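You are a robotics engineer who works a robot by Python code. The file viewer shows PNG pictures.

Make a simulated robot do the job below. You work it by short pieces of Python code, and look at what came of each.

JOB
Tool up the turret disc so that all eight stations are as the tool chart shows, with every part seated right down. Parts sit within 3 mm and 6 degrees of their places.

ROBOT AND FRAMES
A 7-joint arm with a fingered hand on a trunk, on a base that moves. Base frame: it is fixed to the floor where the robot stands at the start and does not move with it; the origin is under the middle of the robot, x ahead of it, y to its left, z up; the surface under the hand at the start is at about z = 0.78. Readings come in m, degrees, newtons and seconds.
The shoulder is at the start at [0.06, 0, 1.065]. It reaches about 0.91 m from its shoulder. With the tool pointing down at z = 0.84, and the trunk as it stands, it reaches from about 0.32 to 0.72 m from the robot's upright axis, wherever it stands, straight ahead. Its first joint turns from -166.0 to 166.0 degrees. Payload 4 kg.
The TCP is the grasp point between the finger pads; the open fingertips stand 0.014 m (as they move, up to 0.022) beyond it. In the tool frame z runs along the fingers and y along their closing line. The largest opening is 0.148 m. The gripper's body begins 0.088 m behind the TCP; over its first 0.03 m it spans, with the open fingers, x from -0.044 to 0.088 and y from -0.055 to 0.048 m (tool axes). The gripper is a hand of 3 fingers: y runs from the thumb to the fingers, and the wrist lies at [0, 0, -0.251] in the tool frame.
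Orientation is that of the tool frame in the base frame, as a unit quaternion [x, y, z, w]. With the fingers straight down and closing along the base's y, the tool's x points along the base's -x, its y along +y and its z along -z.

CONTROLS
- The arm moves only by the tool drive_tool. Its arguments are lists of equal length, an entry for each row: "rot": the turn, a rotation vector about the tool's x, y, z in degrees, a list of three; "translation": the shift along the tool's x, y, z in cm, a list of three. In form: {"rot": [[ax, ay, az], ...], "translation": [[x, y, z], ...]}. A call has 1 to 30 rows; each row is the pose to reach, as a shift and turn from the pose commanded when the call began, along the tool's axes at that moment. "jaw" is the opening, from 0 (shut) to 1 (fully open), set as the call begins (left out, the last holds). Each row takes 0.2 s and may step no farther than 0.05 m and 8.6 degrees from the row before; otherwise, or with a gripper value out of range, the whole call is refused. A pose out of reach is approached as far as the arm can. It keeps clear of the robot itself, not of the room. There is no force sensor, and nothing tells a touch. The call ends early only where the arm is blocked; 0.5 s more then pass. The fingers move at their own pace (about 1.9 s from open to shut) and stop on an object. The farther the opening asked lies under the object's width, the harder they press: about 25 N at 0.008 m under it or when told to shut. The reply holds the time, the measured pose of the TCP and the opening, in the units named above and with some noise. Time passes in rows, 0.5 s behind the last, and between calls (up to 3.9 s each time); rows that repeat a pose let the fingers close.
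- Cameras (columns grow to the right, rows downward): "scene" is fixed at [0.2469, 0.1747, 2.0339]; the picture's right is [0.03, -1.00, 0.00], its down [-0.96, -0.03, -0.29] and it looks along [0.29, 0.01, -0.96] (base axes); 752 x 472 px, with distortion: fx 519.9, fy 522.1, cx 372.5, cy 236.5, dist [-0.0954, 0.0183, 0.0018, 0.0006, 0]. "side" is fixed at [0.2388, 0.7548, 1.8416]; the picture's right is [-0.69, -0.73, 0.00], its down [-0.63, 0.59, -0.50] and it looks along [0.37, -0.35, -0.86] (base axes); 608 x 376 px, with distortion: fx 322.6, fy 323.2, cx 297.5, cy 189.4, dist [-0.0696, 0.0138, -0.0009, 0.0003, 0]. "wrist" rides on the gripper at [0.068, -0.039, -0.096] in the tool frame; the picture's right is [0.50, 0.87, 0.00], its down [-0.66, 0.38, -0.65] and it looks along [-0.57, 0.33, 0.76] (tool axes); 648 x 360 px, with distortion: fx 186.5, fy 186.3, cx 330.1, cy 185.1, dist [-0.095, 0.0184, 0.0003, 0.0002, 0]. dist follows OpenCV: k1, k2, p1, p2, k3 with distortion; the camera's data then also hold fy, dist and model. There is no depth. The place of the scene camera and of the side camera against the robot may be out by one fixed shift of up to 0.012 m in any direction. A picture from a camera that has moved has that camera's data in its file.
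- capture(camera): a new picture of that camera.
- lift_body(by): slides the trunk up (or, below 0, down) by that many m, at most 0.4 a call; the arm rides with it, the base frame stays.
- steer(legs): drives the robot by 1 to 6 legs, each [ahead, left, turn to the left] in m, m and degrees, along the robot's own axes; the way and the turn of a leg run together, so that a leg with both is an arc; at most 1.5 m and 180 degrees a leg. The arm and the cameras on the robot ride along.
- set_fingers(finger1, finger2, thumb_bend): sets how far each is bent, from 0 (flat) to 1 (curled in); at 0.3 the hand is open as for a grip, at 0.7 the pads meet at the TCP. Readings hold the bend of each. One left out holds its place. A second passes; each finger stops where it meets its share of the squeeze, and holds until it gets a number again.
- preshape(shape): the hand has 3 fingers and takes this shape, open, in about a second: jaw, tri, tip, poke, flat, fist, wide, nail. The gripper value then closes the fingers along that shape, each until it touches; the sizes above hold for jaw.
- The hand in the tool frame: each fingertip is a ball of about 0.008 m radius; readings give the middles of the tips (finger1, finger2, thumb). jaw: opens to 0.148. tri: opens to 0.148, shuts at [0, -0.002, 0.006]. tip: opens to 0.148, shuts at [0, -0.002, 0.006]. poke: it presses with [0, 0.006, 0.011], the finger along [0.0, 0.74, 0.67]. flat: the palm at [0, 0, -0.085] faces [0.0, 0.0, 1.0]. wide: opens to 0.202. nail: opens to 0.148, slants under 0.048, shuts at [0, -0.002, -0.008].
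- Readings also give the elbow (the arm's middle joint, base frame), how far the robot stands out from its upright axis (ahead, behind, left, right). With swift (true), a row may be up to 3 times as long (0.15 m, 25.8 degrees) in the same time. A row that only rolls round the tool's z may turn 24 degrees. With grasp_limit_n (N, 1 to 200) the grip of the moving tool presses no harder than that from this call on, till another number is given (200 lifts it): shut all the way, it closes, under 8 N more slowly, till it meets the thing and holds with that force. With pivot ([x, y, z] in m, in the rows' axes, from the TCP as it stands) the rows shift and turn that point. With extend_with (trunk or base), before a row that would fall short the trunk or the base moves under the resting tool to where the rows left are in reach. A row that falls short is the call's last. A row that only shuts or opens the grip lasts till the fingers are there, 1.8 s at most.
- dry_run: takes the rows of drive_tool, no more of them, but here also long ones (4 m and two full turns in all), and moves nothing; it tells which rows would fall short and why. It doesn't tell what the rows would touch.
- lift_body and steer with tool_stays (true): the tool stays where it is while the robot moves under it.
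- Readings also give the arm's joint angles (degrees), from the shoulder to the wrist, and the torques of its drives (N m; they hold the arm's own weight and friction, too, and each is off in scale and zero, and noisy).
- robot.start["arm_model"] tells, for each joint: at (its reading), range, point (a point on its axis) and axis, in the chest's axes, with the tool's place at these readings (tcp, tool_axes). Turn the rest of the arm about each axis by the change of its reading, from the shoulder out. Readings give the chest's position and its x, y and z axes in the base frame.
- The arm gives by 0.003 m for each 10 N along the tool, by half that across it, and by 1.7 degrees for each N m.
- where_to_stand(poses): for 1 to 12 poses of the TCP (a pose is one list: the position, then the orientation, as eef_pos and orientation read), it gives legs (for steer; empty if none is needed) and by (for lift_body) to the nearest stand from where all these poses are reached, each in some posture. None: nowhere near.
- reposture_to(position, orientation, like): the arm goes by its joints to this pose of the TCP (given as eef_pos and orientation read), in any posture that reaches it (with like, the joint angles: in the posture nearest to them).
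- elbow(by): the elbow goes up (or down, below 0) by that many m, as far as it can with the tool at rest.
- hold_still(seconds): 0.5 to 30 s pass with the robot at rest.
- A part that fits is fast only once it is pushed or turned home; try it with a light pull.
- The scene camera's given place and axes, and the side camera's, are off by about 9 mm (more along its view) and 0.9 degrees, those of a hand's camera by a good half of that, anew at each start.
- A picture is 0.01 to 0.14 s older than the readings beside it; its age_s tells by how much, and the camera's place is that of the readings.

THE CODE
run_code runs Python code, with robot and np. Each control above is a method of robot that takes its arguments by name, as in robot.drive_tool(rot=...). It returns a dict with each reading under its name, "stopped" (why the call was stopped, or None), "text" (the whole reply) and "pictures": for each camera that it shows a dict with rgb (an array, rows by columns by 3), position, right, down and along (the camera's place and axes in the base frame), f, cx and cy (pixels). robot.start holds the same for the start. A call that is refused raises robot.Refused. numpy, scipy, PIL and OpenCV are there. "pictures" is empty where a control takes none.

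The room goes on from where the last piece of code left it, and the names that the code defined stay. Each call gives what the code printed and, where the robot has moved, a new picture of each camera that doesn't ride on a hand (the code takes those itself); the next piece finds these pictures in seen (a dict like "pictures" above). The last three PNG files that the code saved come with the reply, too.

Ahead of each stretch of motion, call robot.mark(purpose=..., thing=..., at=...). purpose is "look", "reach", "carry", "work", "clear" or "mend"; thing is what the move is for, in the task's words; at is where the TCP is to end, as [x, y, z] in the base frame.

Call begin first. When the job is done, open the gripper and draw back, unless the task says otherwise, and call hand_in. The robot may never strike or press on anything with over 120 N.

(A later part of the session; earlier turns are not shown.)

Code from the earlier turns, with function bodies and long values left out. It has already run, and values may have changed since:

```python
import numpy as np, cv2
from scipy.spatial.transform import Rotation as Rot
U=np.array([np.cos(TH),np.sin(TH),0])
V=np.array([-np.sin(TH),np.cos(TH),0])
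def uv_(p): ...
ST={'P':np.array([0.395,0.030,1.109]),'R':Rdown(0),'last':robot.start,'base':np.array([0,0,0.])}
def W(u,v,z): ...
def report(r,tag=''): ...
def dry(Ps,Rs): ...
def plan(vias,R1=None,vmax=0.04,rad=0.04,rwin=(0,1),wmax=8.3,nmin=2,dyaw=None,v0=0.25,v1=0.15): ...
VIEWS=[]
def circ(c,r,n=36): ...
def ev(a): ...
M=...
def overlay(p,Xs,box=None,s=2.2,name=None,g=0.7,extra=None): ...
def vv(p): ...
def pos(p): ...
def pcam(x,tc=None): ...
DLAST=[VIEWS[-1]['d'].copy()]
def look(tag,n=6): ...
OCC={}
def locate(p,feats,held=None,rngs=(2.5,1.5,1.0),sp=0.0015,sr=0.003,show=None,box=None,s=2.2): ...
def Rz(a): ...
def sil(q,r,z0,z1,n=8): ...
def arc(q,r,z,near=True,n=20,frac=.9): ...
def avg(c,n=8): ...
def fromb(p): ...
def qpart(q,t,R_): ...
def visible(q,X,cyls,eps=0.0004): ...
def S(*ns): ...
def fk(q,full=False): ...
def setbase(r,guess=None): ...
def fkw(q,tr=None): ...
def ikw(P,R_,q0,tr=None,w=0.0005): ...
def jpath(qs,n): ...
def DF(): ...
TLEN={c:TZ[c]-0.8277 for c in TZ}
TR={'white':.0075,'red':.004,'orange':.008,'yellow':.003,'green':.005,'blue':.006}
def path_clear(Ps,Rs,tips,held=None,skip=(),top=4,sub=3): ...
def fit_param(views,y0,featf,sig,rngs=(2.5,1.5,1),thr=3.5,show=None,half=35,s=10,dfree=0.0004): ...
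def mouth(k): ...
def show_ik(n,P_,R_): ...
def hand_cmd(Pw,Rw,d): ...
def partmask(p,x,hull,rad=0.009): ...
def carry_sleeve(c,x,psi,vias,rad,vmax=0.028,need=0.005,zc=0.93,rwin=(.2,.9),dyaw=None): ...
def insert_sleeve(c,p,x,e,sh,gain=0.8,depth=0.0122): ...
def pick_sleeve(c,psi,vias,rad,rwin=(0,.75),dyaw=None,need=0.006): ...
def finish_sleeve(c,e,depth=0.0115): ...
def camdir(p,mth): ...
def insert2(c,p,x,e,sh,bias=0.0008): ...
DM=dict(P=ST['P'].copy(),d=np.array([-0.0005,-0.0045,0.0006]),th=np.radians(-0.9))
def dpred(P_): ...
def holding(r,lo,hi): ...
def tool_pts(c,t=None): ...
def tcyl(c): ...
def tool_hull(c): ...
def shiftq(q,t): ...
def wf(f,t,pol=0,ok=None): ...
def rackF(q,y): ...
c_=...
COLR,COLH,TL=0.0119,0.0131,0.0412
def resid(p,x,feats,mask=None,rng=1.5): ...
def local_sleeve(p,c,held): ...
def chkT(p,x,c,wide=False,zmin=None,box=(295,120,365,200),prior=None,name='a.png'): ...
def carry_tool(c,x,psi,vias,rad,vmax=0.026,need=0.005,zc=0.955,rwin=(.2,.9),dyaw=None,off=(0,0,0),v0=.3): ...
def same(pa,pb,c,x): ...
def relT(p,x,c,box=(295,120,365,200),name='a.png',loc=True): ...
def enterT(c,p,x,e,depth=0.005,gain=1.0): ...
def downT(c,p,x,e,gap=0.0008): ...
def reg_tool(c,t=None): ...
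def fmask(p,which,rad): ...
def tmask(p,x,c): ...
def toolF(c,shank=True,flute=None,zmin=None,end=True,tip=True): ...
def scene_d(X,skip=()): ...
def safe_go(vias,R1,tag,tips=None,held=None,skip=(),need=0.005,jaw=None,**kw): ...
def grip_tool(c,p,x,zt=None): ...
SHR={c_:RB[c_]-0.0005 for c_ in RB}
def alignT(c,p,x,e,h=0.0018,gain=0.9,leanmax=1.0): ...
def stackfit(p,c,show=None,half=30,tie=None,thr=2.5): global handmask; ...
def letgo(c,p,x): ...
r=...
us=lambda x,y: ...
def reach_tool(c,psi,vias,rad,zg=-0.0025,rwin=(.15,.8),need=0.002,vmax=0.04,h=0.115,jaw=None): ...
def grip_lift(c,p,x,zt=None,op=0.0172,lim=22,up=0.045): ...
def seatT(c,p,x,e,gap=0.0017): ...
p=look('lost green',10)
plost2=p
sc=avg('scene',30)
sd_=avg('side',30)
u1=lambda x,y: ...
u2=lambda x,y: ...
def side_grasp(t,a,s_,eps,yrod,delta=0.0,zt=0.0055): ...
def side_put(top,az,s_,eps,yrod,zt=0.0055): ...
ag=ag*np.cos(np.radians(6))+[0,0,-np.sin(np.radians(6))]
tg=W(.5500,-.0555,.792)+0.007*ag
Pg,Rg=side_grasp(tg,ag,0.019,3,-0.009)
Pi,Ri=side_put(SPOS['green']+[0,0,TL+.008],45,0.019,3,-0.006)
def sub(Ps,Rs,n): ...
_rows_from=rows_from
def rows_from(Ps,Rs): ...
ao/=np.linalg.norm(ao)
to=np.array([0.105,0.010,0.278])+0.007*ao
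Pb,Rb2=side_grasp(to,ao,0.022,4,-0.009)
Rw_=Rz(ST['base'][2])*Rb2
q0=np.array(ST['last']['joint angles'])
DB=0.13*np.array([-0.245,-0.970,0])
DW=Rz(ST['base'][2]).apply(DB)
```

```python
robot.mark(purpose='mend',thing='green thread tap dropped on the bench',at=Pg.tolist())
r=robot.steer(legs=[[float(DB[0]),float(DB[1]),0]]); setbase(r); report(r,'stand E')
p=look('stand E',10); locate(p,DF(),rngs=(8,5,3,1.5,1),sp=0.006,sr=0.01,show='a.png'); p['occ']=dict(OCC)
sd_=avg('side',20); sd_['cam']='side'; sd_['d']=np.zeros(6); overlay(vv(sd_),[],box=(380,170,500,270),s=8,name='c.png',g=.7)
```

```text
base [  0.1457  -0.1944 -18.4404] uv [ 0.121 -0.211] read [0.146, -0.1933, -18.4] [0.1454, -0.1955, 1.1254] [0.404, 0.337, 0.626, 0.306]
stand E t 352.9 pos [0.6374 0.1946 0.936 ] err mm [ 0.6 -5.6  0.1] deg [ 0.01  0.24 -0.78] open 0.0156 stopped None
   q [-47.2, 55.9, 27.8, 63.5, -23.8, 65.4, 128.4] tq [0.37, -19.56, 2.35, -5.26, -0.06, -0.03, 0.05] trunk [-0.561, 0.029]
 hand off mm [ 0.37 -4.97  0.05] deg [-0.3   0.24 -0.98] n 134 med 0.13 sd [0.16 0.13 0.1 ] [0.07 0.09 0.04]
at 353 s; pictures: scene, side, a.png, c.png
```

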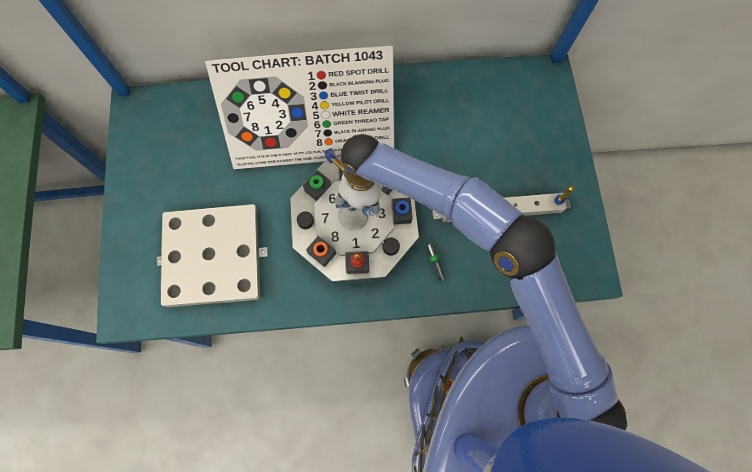

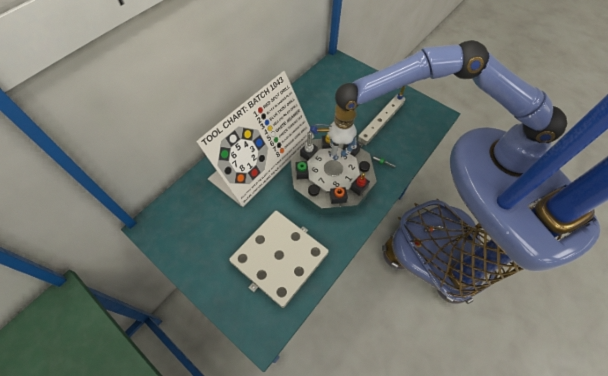

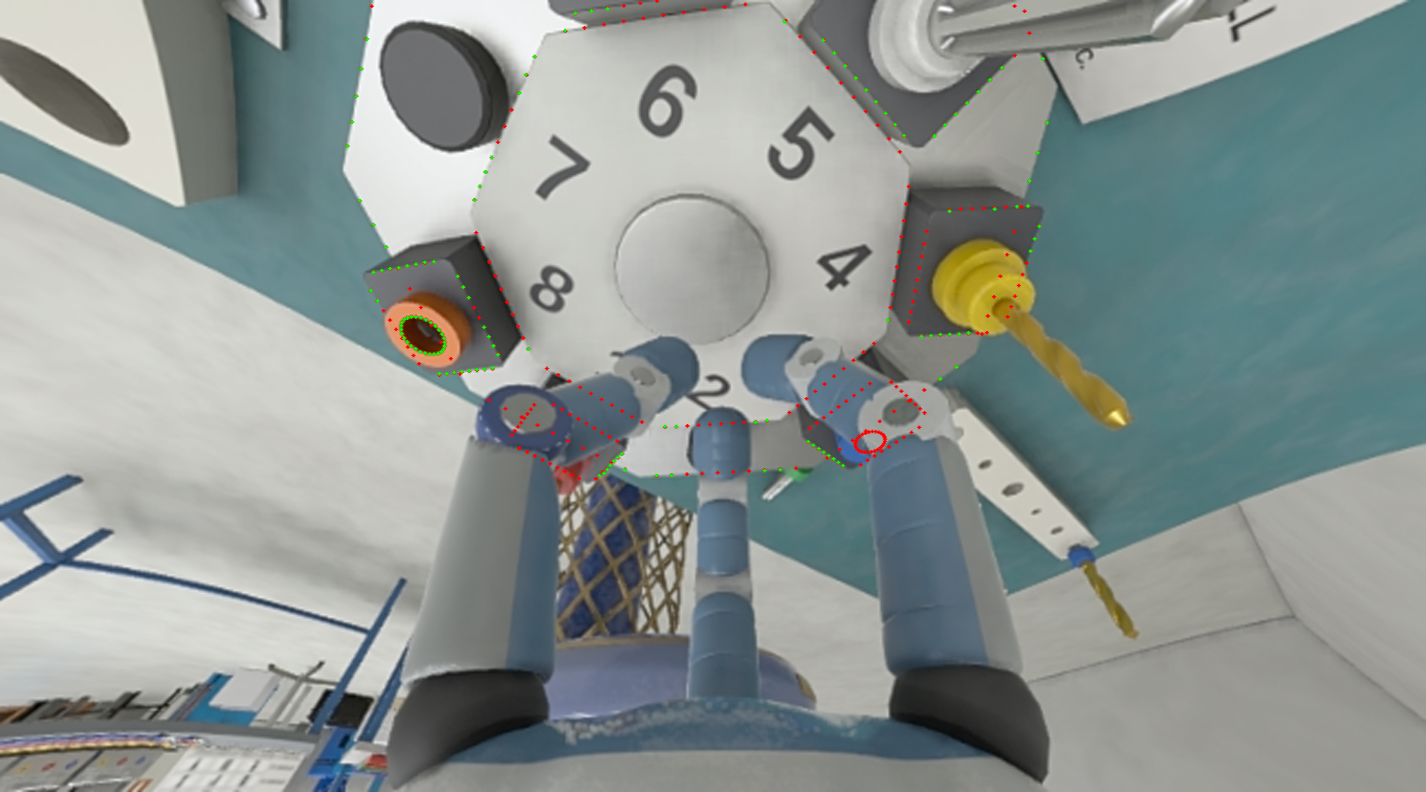

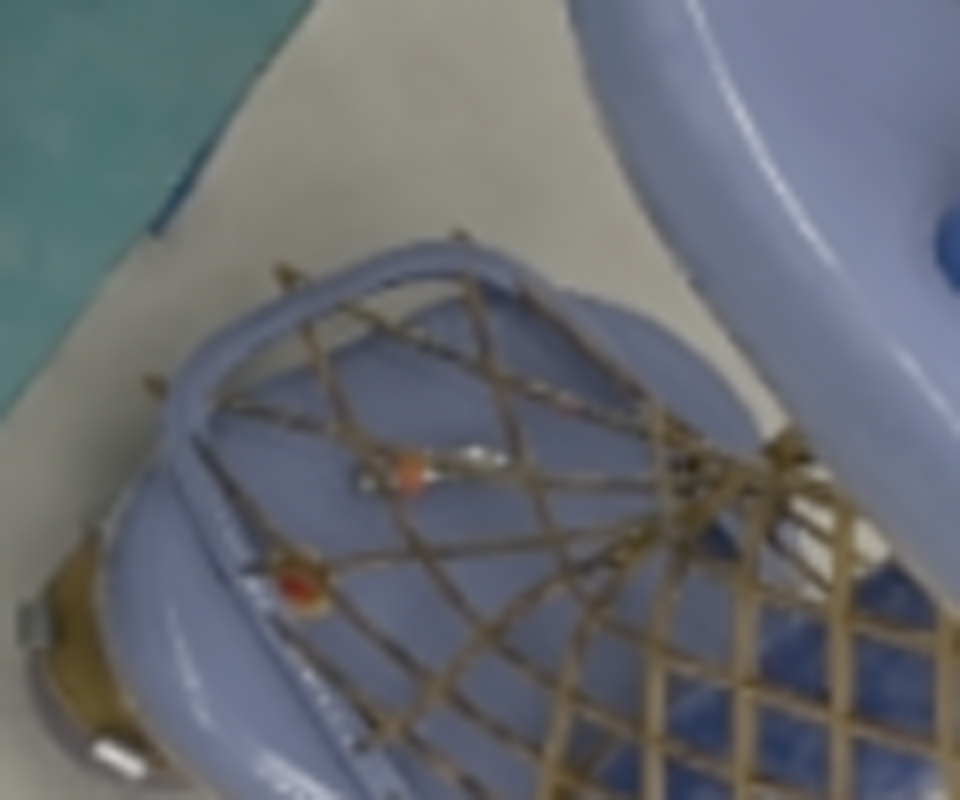

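```python
DM={'P':DM['P']+np.r_[ST['base'][:2]-[0.2146,-0.0863],0],'d':DM['d']+(p['d'][:3]-plost2['d'][:3]),'th':DM['th']}; print(DM,dpred(ST['P']))
LYING={'green':(tg,ag)}
_scene_d3=scene_d
def dseg(X,a,b,r):
    d=b-a; f=np.clip((X-a)@d/(d@d),0,1); return np.linalg.norm(X-a-f[:,None]*d,axis=1)-r
def dcyl3(X,t,a,r,z0,z1):
    s_=(X-t)@a; rr=np.linalg.norm(X-t-s_[:,None]*a,axis=1)-r; zz=np.maximum(z0-s_,s_-z1); return np.hypot(np.maximum(rr,0),np.maximum(zz,0))+np.minimum(np.maximum(rr,zz),0)
def scene_d(X,skip=()):
    D=_scene_d3(X,skip)
    for c_,(t,a) in LYING.items():
        if 't'+c_ not in skip: D['t'+c_]=np.minimum(dcyl3(X,t,a,0.012,-0.0137,0.0003),dcyl3(X,t,a,TR[c_],-TL,TLEN[c_]))
    return D
Pg,Rg=side_grasp(tg,ag,0.023,3,-0.0115); DLAST[0]=dpred(Pg); Pc,Rc=hand_cmd(Pg+[0,0,0.04],Rg,DLAST[0])
r=robot.set_fingers(finger1=0.675,finger2=0.675,thumb_bend=0.585); report(r,'fingers'); print(r['fingertips'])
Ps,Rs=plan([W(.55,-.03,.945),Pc],Rc,dyaw=183,rad=[0.07],rwin=(0,.85)); print(len(Ps))
r=safe_go([W(.55,-.03,.945),Pc],Rc,'over lying green',dyaw=183,rad=[0.07],rwin=(0,.85),need=0.012)
print(r['fingertips'])
p=look('over lying green',12); overlay(vv(p),[np.array([tg,tg-TL*ag,tg+TLEN['green']*ag])],name='a.png',s=2.5)
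```

```text
{'P': array([0.5049, 0.2439, 0.943 ]), 'd': array([ 0.0003, -0.005 ,  0.0007]), 'th': np.float64(-0.015707963267948967)} [-0.0004 -0.007   0.0007 -0.003   0.     -0.0157]
fingers t 354.4 pos [0.6374 0.1938 0.9369] err mm [ 0.6 -6.4  1. ] deg [ 0.01  0.24 -0.78] open 0.0237 stopped None
   q [-47.1, 55.7, 27.8, 64.1, -23.8, 65.1, 128.4] tq [0.68, -20.0, 2.15, -5.18, -0.07, -0.17, 0.08] trunk [-0.561, 0.029]
[[0.0115, 0.0072, 0.0061], [-0.0123, 0.0075, 0.006], [0.0, -0.0297, 0.0056]]
26
  clear mm [('tgreen', np.float64(24.8), 'row 25', 'hand'), ('disc', np.float64(29.8), 'row 25', 'hand'), ('table', np.float64(38.5), 'row 25', 'hand'), ('tyellow', np.float64(43.2), 'row 0', 'hand')]
over lying green t 360.0 pos [0.5199 0.0156 0.8357] err mm [-3.3 -3.   2.1] deg [-0.02  0.18 -0.88] open 0.0237 stopped None
   q [-13.9, 48.4, 48.9, 127.4, -82.4, 35.9, -2.4] tq [0.08, -13.48, 3.78, -1.8, -0.15, 0.03, 0.09] trunk [-0.561, 0.029]
[[0.0115, 0.0072, 0.0061], [-0.0123, 0.0075, 0.006], [0.0, -0.0297, 0.0056]]
at 360 s; pictures: scene, side, a.png
```

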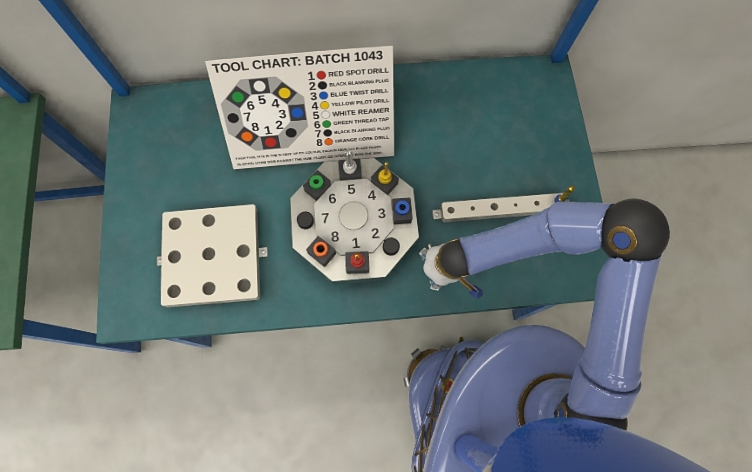

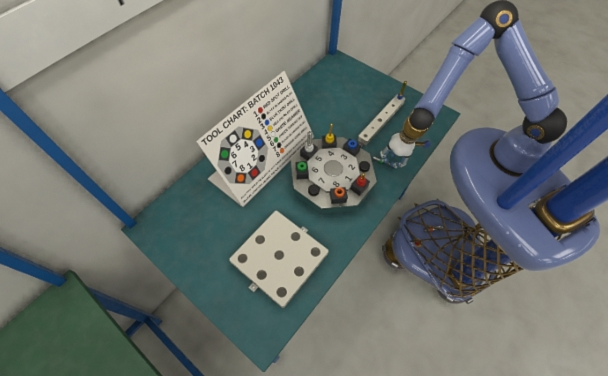

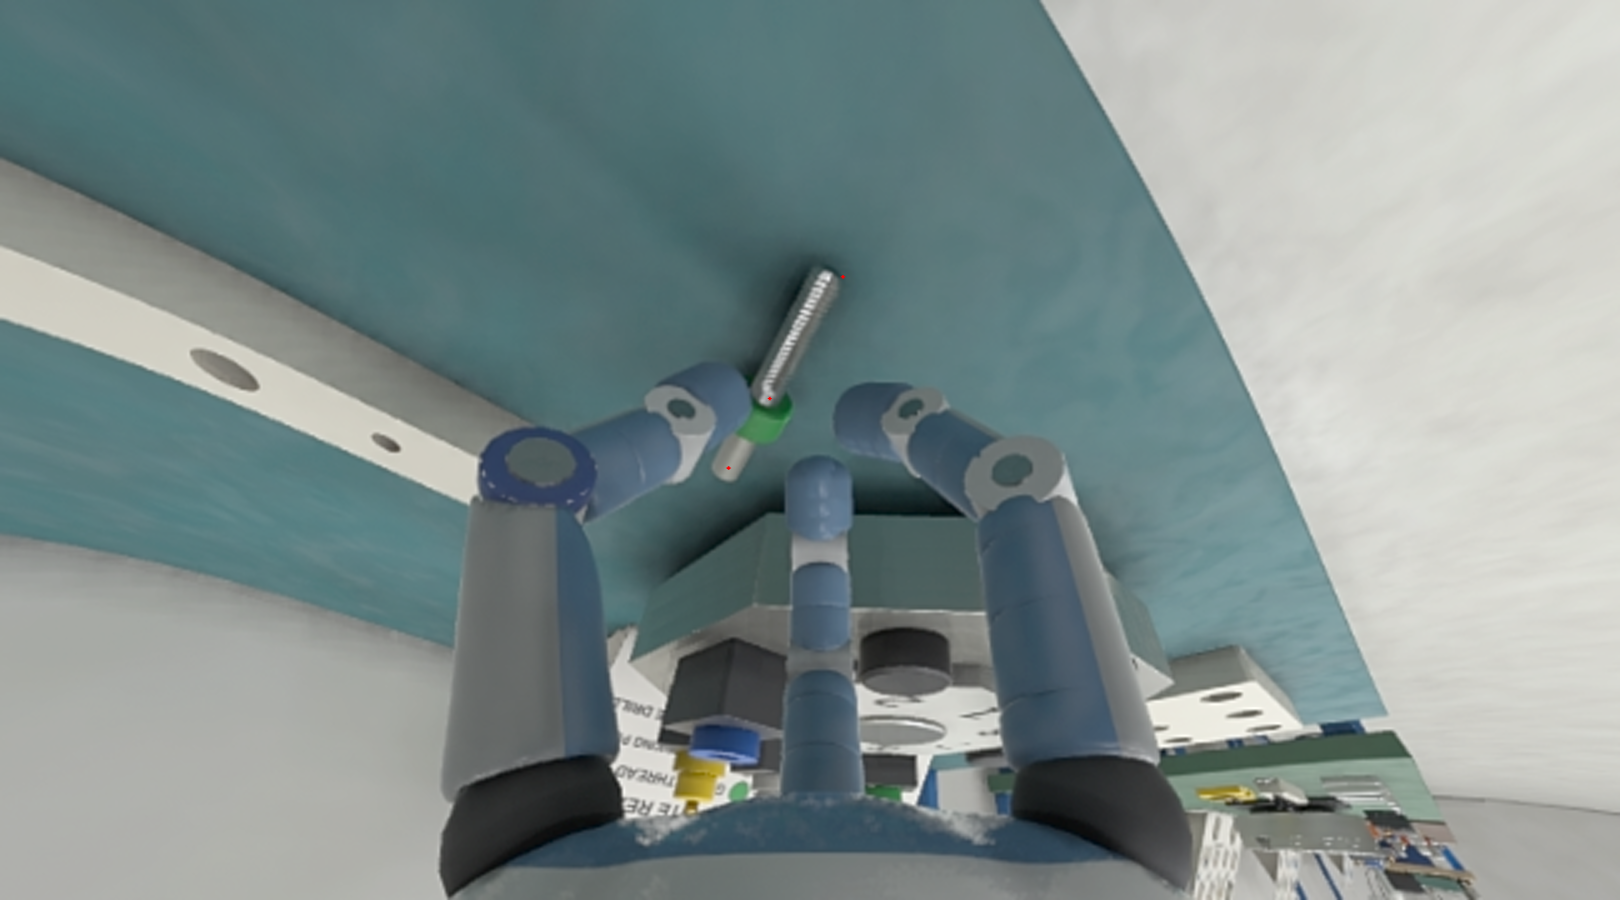

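```python
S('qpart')
locate(p,DF(),rngs=(5,3,1.5,1),sp=0.002,sr=0.004,show='b.png',box=(200,180,500,330),s=5); pog=p
def Rax(a):
    a=a/np.linalg.norm(a); v=np.cross([0,0,1.],a); return Rot.from_rotvec(v/np.linalg.norm(v)*np.arccos(a[2]))
def rodF(c,qp,flute=True):
    """features of a tool in its own frame, each with a mask of what the camera sees"""
    cz=qp['position'][2]; F={}; rc=COLR-0.0002; top=cz>0; bot=cz<-COLH
    F['ct_n']=arc(qp,rc,0,True,14,.9); F['cb_n']=arc(qp,rc,-COLH+.0003,True,14,.9)
    F['ct_f']=arc(qp,rc,0,False,22,.95); F['cb_f']=arc(qp,rc,-COLH+.0003,False,22,.95)
    for i,s_ in enumerate(sil(qp,rc,-COLH,0,5)): F['cs%d'%i]=s_
    for i,s_ in enumerate(sil(qp,SHR[c]-.0001,-TL,-COLH,12)): F['t%d'%i]=s_
    F['end']=arc(qp,SHR[c]-.0003,-TL,cz>-TL,12,.9)
    if flute:
        for i,s_ in enumerate(sil(qp,TR[c]-.0002,0.002,TLEN[c]-0.005,16)): F['f%d'%i]=s_
    out={}
    for k,f in F.items():
        ok=visible(qp,f[0],tcyl(c),eps=0.0007)
        if (k=='ct_f' and not top) or (k=='cb_f' and not bot): ok[:]=False
        out[k]=(f[0],f[1],0,ok)
    return out
def lying_fit(views,c,t0,a0,sig,show='a.png',half=50,s=10,flute=True,rngs=(4,2.5,1.5,1),dfree=0.0006):
    h=np.cross([0,0,1.],a0); h/=np.linalg.norm(h); w=np.cross(a0,h)
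    def pose(y): a=a0+y[3]*h+y[4]*w; return t0+y[:3],a/np.linalg.norm(a)
    def FF(q,y):
        t,a=pose(y); R_=Rax(a); return {k:(t+R_.apply(f[0]),R_.apply(f[1]),0,f[3]) for k,f in rodF(c,qpart(q,t,R_),flute).items()}
    y=fit_param(views,np.zeros(5),FF,sig,rngs=rngs,show=show,half=half,s=s,dfree=dfree); t,a=pose(y)
    print(' collar top',np.round(uv_(t),4),'az %.1f slope %.1f'%(np.degrees(np.arctan2(a@V,a@U)),np.degrees(np.arcsin(a[2])))); return t,a
tg2,ag2=lying_fit([p],'green',tg,ag,[.004,.004,.001,.1,.1])
```

```text
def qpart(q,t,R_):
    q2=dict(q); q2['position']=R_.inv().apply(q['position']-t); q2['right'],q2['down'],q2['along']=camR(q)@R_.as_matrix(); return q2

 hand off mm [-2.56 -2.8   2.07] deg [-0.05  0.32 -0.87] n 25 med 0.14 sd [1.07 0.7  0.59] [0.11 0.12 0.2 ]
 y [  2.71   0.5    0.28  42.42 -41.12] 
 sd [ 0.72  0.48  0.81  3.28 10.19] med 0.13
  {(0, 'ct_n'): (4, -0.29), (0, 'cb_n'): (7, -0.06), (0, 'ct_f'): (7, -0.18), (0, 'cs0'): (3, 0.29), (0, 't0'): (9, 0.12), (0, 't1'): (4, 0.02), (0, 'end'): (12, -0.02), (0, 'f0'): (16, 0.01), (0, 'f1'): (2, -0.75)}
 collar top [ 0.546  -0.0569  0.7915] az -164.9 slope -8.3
at 360 s; pictures: b.png, a.png
```

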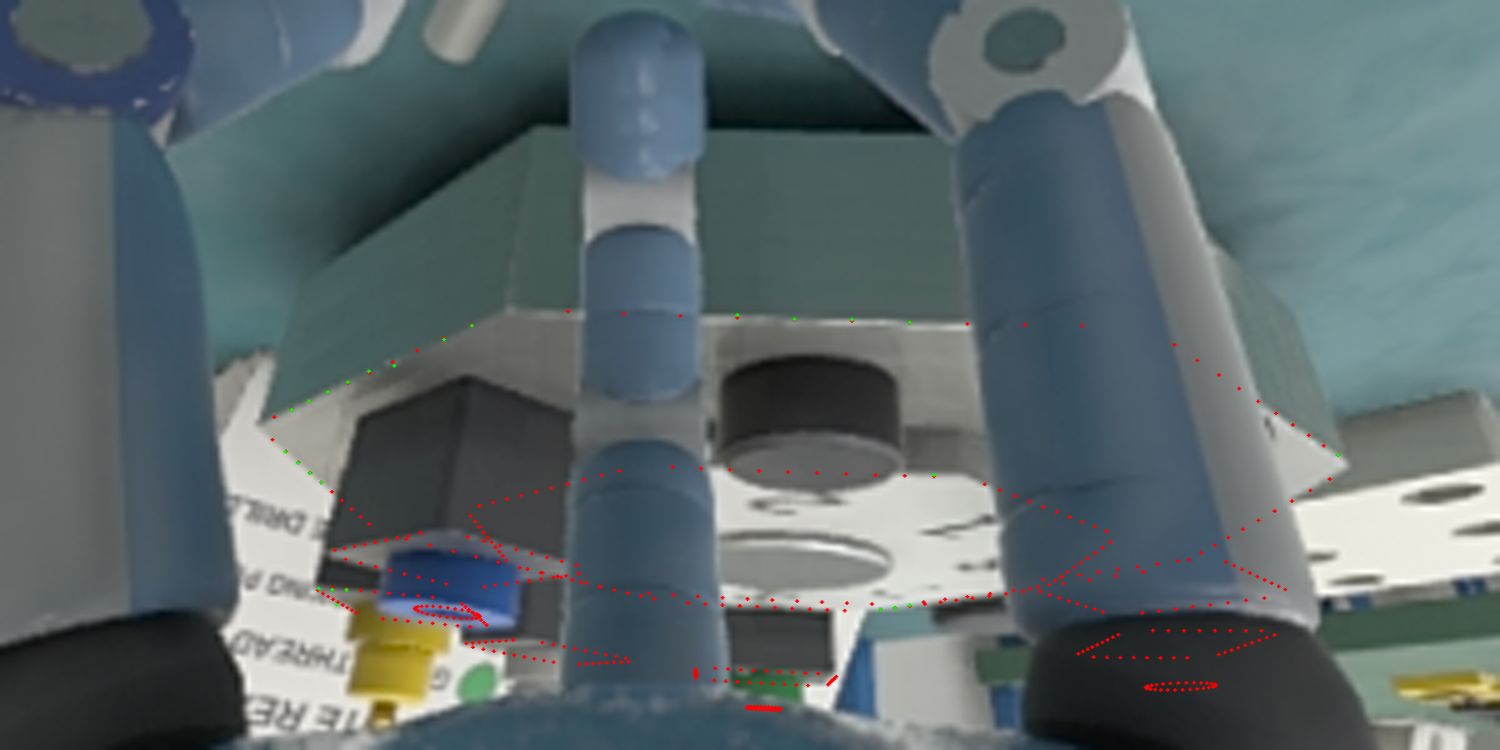

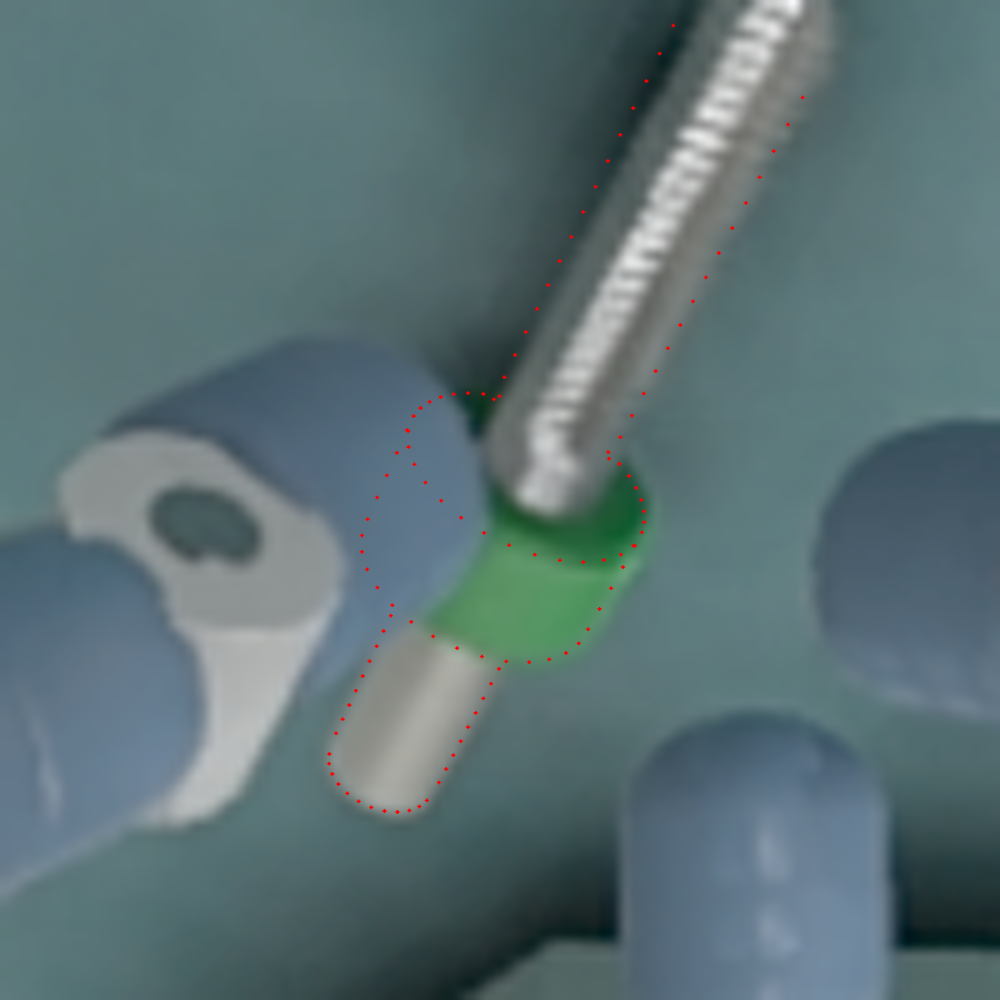

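```python
pg_=[v for v in VIEWS if v['tag']=='lifted green t'][0]; xg_=np.array([.00082,-.0009,-.00214,np.radians(-1.19),np.radians(.08),0]); q=pcam(xg_); q['rgb']=pg_['rgb']
overlay(q,[circ([0,0,z_],r_,16)[0] for z_,r_ in((.052,.0045),(.047,.006))]+[s_[0] for s_ in sil(q,.006,.003,.047,10)],box=(305,225,350,270),s=16,name='c.png')
_rodF=rodF
def rodF(c,qp,flute=True,pol=(0,0)):
    F=_rodF(c,qp,flute)
    for i in(0,1):
        if 'f%d'%i in F: f=F['f%d'%i]; F['f%d'%i]=(f[0],f[1],FPOL[i] if qp['f']<200 else 0,f[3])
    return F
def lying_fit(views,c,t0,a0,sig,show='a.png',half=50,s=10,flute=True,rngs=(4,2.5,1.5,1),dfree=0.0006):
    h=np.cross([0,0,1.],a0); h/=np.linalg.norm(h); w=np.cross(a0,h)
    def pose(y): a=a0+y[3]*h+y[4]*w; return t0+y[:3],a/np.linalg.norm(a)
    def FF(q,y):
        t,a=pose(y); R_=Rax(a); return {k:(t+R_.apply(f[0]),R_.apply(f[1]),f[2],f[3]) for k,f in rodF(c,qpart(q,t,R_),flute).items()}
    y=fit_param(views,np.zeros(5),FF,sig,rngs=rngs,show=show,half=half,s=s,dfree=dfree); t,a=pose(y)
    print(' collar top',np.round(uv_(t),4),'az %.1f slope %.1f'%(np.degrees(np.arctan2(a@V,a@U)),np.degrees(np.arcsin(a[2])))); return t,a
FPOL=[1,-1]
a_=ev(M['dth']-166.5)*np.cos(np.radians(6))+[0,0,-np.sin(np.radians(6))]
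tg2,ag2=lying_fit([p],'green',tg2,a_,[.004,.004,.0006,.1,.1],half=55,rngs=(3,2,1.2,1))
tg3,ag3=lying_fit([p,sc,sd_],'green',tg2,ag2,[.004,.004,.0006,.1,.1],half=50,s=6,rngs=(1.5,1,1),dfree=0.003,show='b.png')
```

```text
y [ -0.03  -0.26   0.18  34.34 -38.27] 
 sd [0.52 0.32 0.54 3.5  9.26] med 0.09
  {(0, 'ct_n'): (4, -0.28), (0, 'cb_n'): (7, -0.05), (0, 'ct_f'): (7, 0.01), (0, 'cs0'): (3, 0.15), (0, 't0'): (8, 0.11), (0, 't1'): (4, 0.01), (0, 'end'): (12, -0.02), (0, 'f1'): (4, 0.21)}
 collar top [ 0.5459 -0.0571  0.7917] az -164.6 slope -8.2
 y [-0.3  -0.09  0.05 -3.22 -9.05  0.77 -1.28  0.3   0.42  1.71 -0.26] 
 sd [0.49 0.31 0.5  3.29 7.69 0.82 0.59 2.83 0.91 1.77 2.38] med 0.19
  {(0, 'ct_n'): (3, -0.07), (0, 'cb_n'): (7, -0.22), (0, 'ct_f'): (7, -0.06), (0, 'cs0'): (2, 0.28), (0, 't0'): (9, 0.09), (0, 't1'): (4, -0.03), (0, 'end'): (12, 0.02), (0, 'f1'): (4, 0.3), (1, 'ct_n'): (14, 0.07), (1, 'cb_n'): (14, 0.24), (1, 'ct_f'): (22, 0.06), (1, 'cs0'): (3, 0.47), (1, 'cs1'): (2, 0.13), (1, 'end'): (10, -0.16), (1, 'f0'): (4, 0.32), (1, 'f1'): (16, -0.12), (2, 'ct_n'): (13, -0.08), (2, 'cb_n'): (6, -0.6), (2, 'cb_f'): (8, -0.22), (2, 't0'): (12, 0.12), (2, 't1'): (6, -0.74), (2, 'end'): (10, -0.23), (2, 'f0'): (3, 0.78), (2, 'f1'): (16, -0.04)}
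 collar top [ 0.5456 -0.0572  0.7918] az -164.8 slope -8.7
at 360 s; pictures: c.png, a.png, b.png
```

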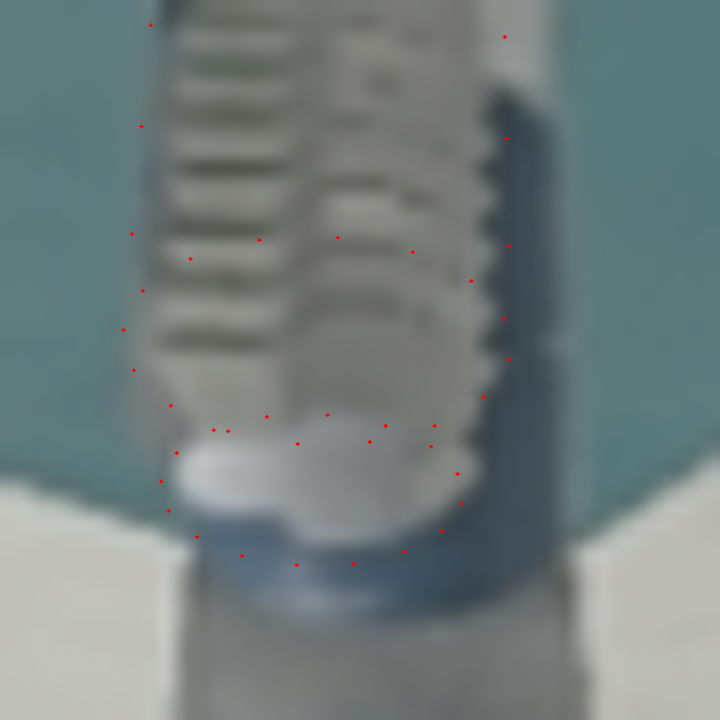

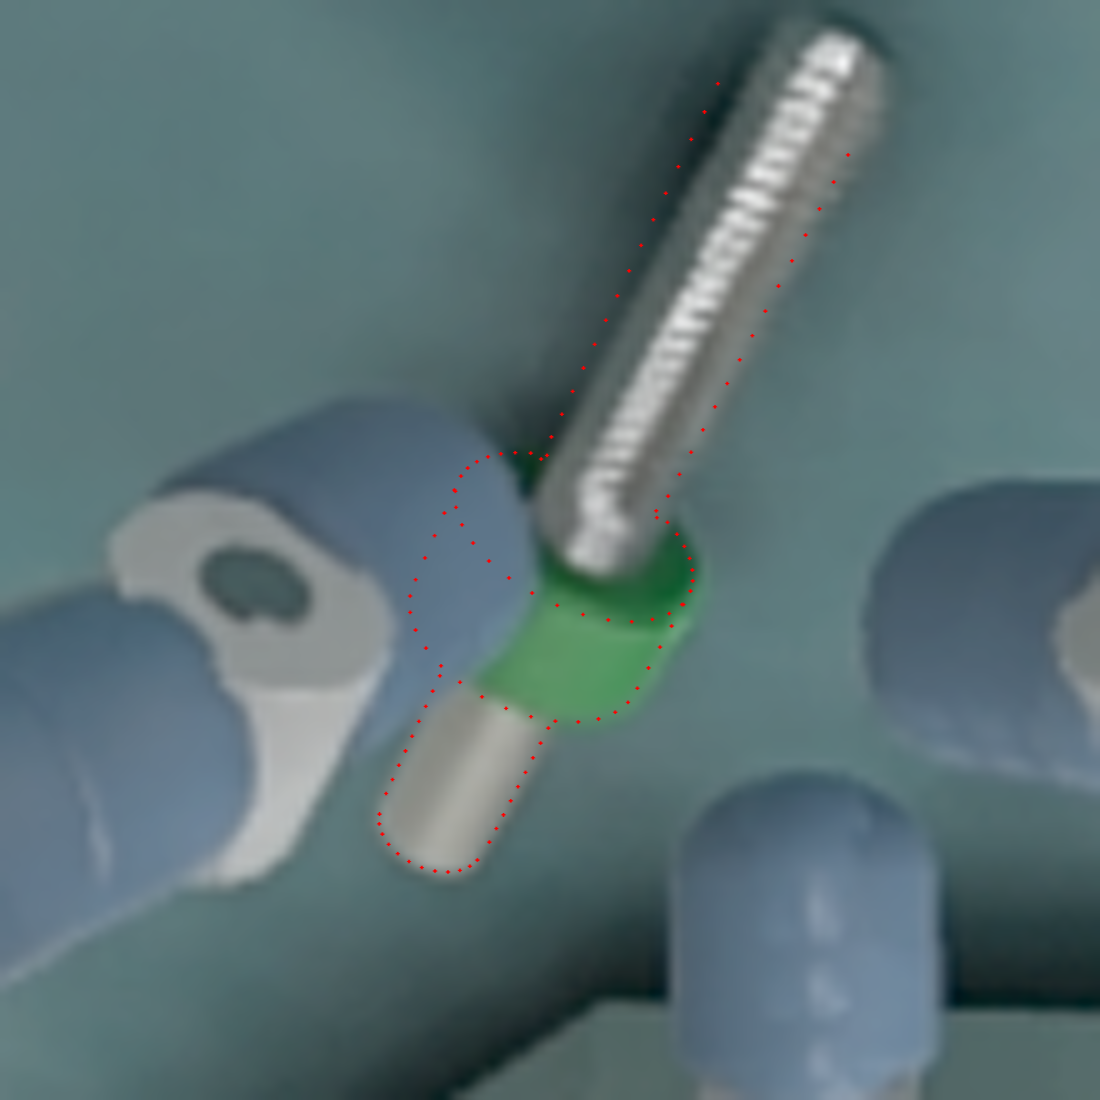

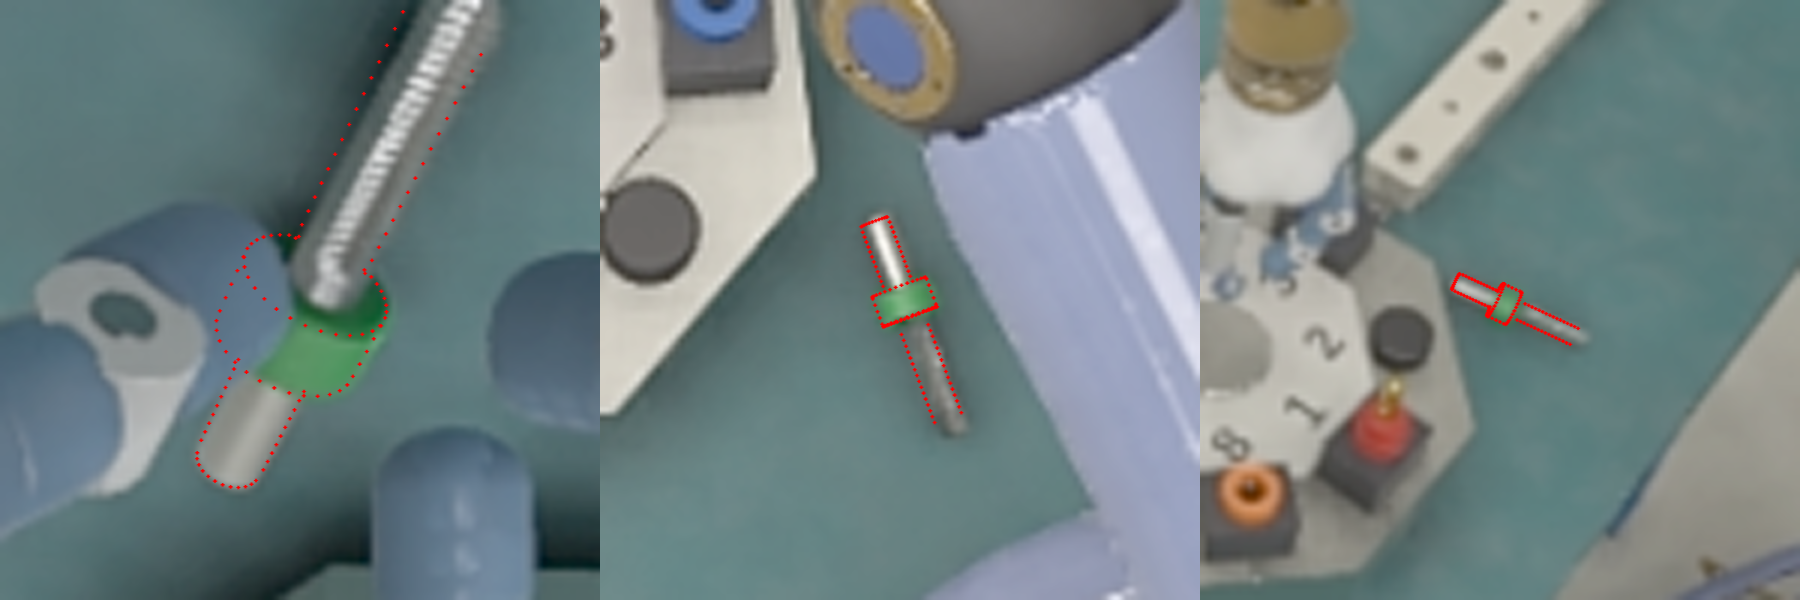

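```python
TLEN['green']=0.0513; TIPR={'green':0.0043,'orange':0.008}
def rodF(c,qp,flute=True):
    F=_rodF(c,qp,flute)
    for i in(0,1):
        if 'f%d'%i in F: f=F['f%d'%i]; F['f%d'%i]=(f[0],f[1],FPOL[i] if qp['f']<200 else 0,f[3])
    if flute and c in TIPR: f=arc(qp,TIPR[c],TLEN[c],qp['position'][2]<TLEN[c],10,.6); F['tip']=(f[0],f[1],0,np.ones(10,bool))
    return F
FPOL=[-1,1]
for sl in (6,0):
    a_=ev(M['dth']-167)*np.cos(np.radians(sl))+[0,0,-np.sin(np.radians(sl))]
    tg3,ag3=lying_fit([p],'green',tg2,a_,[.004,.004,.0006,.1,.1],half=58,s=8,rngs=(3,2,1.2,1),show='a.png' if sl else 'b.png')
    if sl: keep_=(tg3,ag3)
```

```text
y [  0.94   0.7   -0.43  38.93 -23.49] 
 sd [0.31 0.25 0.49 3.17 9.23] med 0.15
  {(0, 'ct_n'): (5, -0.22), (0, 'cb_n'): (7, 0.36), (0, 'ct_f'): (4, 0.02), (0, 'cs0'): (3, 0.34), (0, 't0'): (8, 0.07), (0, 't1'): (4, 0.02), (0, 'end'): (12, -0.01), (0, 'f0'): (16, -0.01), (0, 'f1'): (2, -0.71), (0, 'tip'): (8, 0.08)}
 collar top [ 0.5469 -0.0565  0.7913] az -164.8 slope -7.3
 y [   0.86    0.65   -0.38   40.1  -122.58] 
 sd [0.31 0.25 0.5  3.16 9.57] med 0.15
  {(0, 'ct_n'): (5, -0.2), (0, 'cb_n'): (7, 0.37), (0, 'ct_f'): (7, -0.19), (0, 'cs0'): (3, 0.33), (0, 't0'): (8, 0.05), (0, 't1'): (4, -0.0), (0, 'end'): (11, -0.04), (0, 'f0'): (16, -0.01), (0, 'f1'): (2, -0.71), (0, 'tip'): (8, 0.09)}
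 collar top [ 0.5468 -0.0566  0.7914] az -164.8 slope -7.0
at 360 s; pictures: a.png, b.png
```

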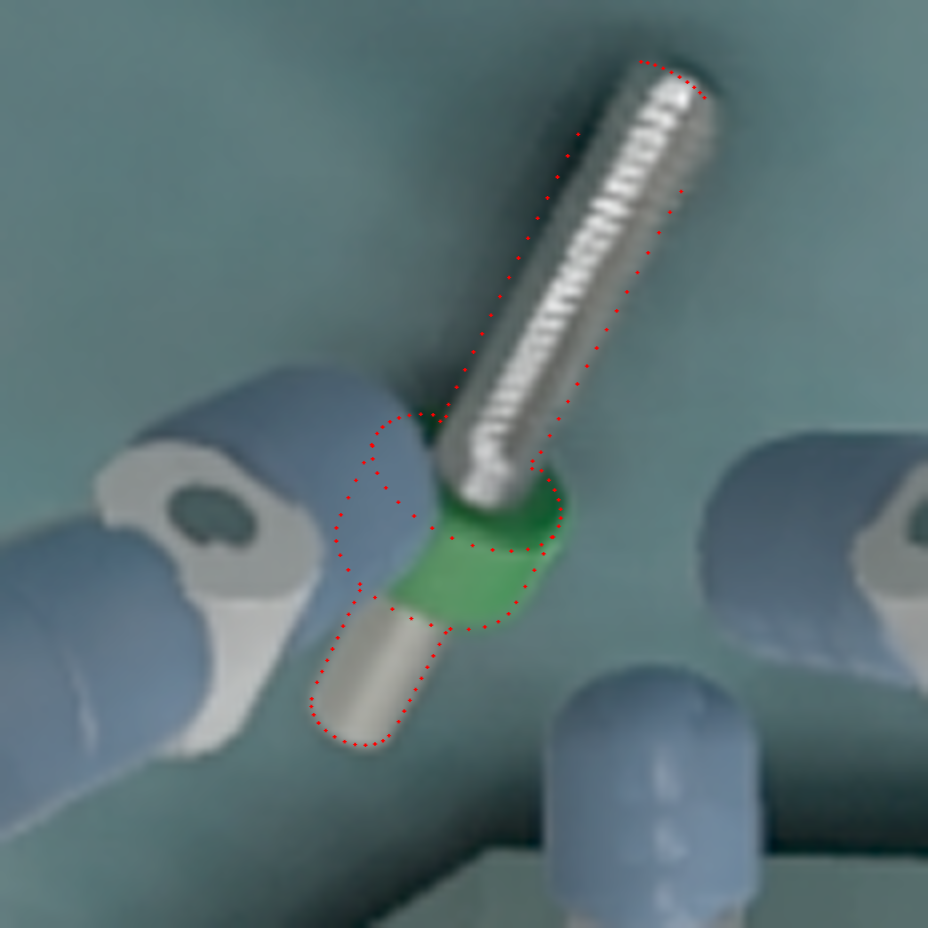

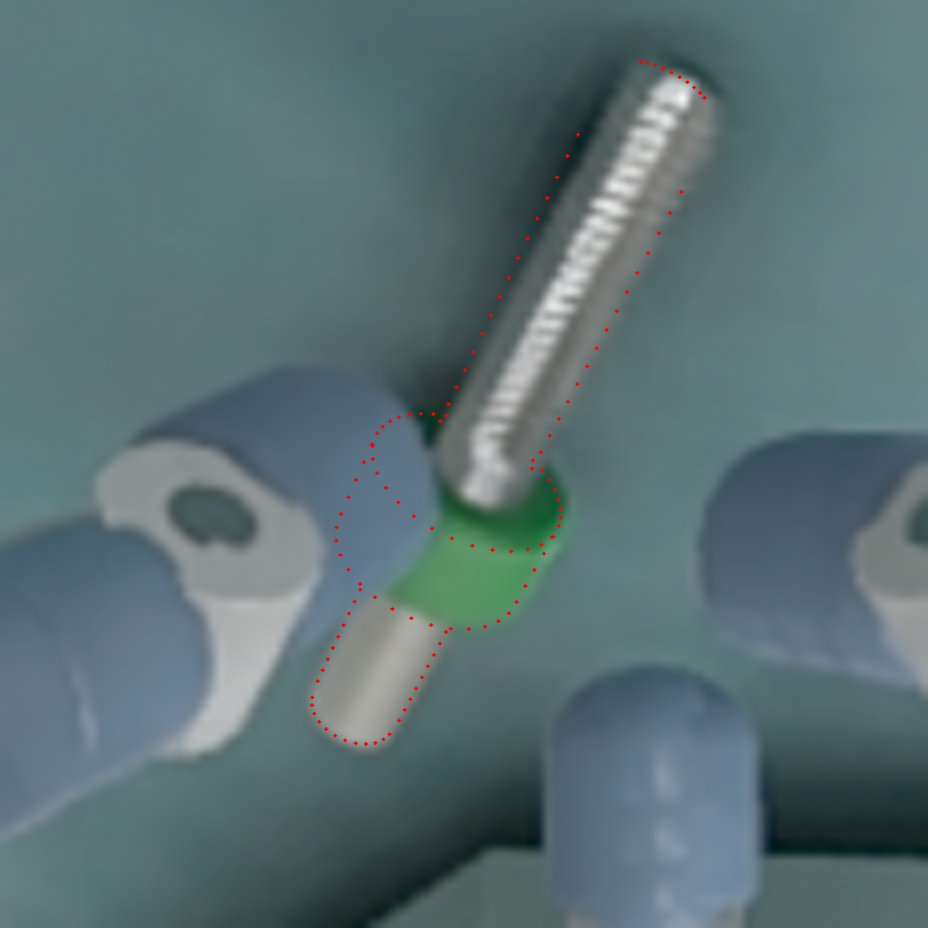

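```python
ag=ev(M['dth']-165.6)*np.cos(np.radians(6.8))+[0,0,-np.sin(np.radians(6.8))]; tg=W(.5465,-.0565,.7918); LYING['green']=(tg,ag)
Pg,Rg=side_grasp(tg,ag,0.023,1,-0.0105,delta=0.0016,zt=0.006); Pc,Rc=hand_cmd(Pg,Rg,DLAST[0]-[0,0,0.0005,0,0,0])
print('tip heights',np.round((Pg+Rg.apply(ST['last']['fingertips']))[:,2]-.78,4))
r=safe_go([Pc+[0,0,0.02],Pc],Rc,'down lying green',rad=[0.01],rwin=(0,.6),need=0.0005,vmax=0.014)
p=look('pre lying green',12); locate(p,DF(),rngs=(3,1.5,1),sp=0.001,sr=0.003)
def in_hand(p,t,a): P_,R_=pos(p); return R_.inv().apply(t-P_),R_.inv().apply(a)
FPOL=[0,0]; tg2,ag2=lying_fit([p],'green',tg,ag,[.002,.002,.001,.04,.02],half=75,s=7,rngs=(2.5,1.5,1))
t_,a_=in_hand(p,tg2,ag2); print(np.round(t_*1000,2),np.round(np.degrees(a_),2),'rod at thumb',np.round((t_-a_*t_[0]/a_[0])*1000,2)); print(ST['last']['fingertips'])
```

```text
tip heights [0.009  0.0123 0.0111]
  clear mm [('table', np.float64(1.5), 'row 3', 'hand'), ('tgreen', np.float64(2.7), 'row 3', 'hand'), ('disc', np.float64(16.2), 'row 3', 'hand'), ('P2', np.float64(43.3), 'row 1', 'hand')]
down lying green t 361.3 pos [0.5223 0.011  0.797 ] err mm [-3.5 -4.3  2. ] deg [-0.07  0.06 -0.95] open 0.0234 stopped None
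   q [-16.0, 54.3, 44.6, 125.6, -90.1, 35.3, 0.7] tq [0.81, -14.09, 3.31, -1.27, -0.19, 0.03, 0.08] trunk [-0.561, 0.029]
 hand off mm [-2.64 -2.93  2.31] deg [-0.06  0.32 -0.85] n 8 med 0.28 sd [0.89 0.92 0.37] [0.16 0.15 0.16]
 y [  1.57   2.55  -1.27  -2.99 -15.67] 
 sd [0.31 0.25 0.36 2.56 6.74] med 0.19
  {(0, 'ct_n'): (8, 0.2), (0, 'cb_n'): (13, 0.39), (0, 'ct_f'): (7, -0.11), (0, 'cs0'): (5, -0.21), (0, 'cs1'): (3, -0.73), (0, 't0'): (8, -0.2), (0, 't1'): (8, 0.12), (0, 'end'): (12, -0.05), (0, 'f0'): (9, 0.09), (0, 'f1'): (16, 0.01), (0, 'tip'): (8, 0.15)}
 collar top [ 0.5484 -0.0542  0.7905] az -165.8 slope -7.7
[-25.18  -8.62  10.33] [57.3  0.2 -0.1] rod at thumb [ 0.   -8.54 10.29]
[[0.0123, 0.0064, 0.0049], [-0.0123, 0.0075, 0.006], [0.0, -0.0297, 0.0056]]
at 361 s; pictures: scene, side, a.png
```

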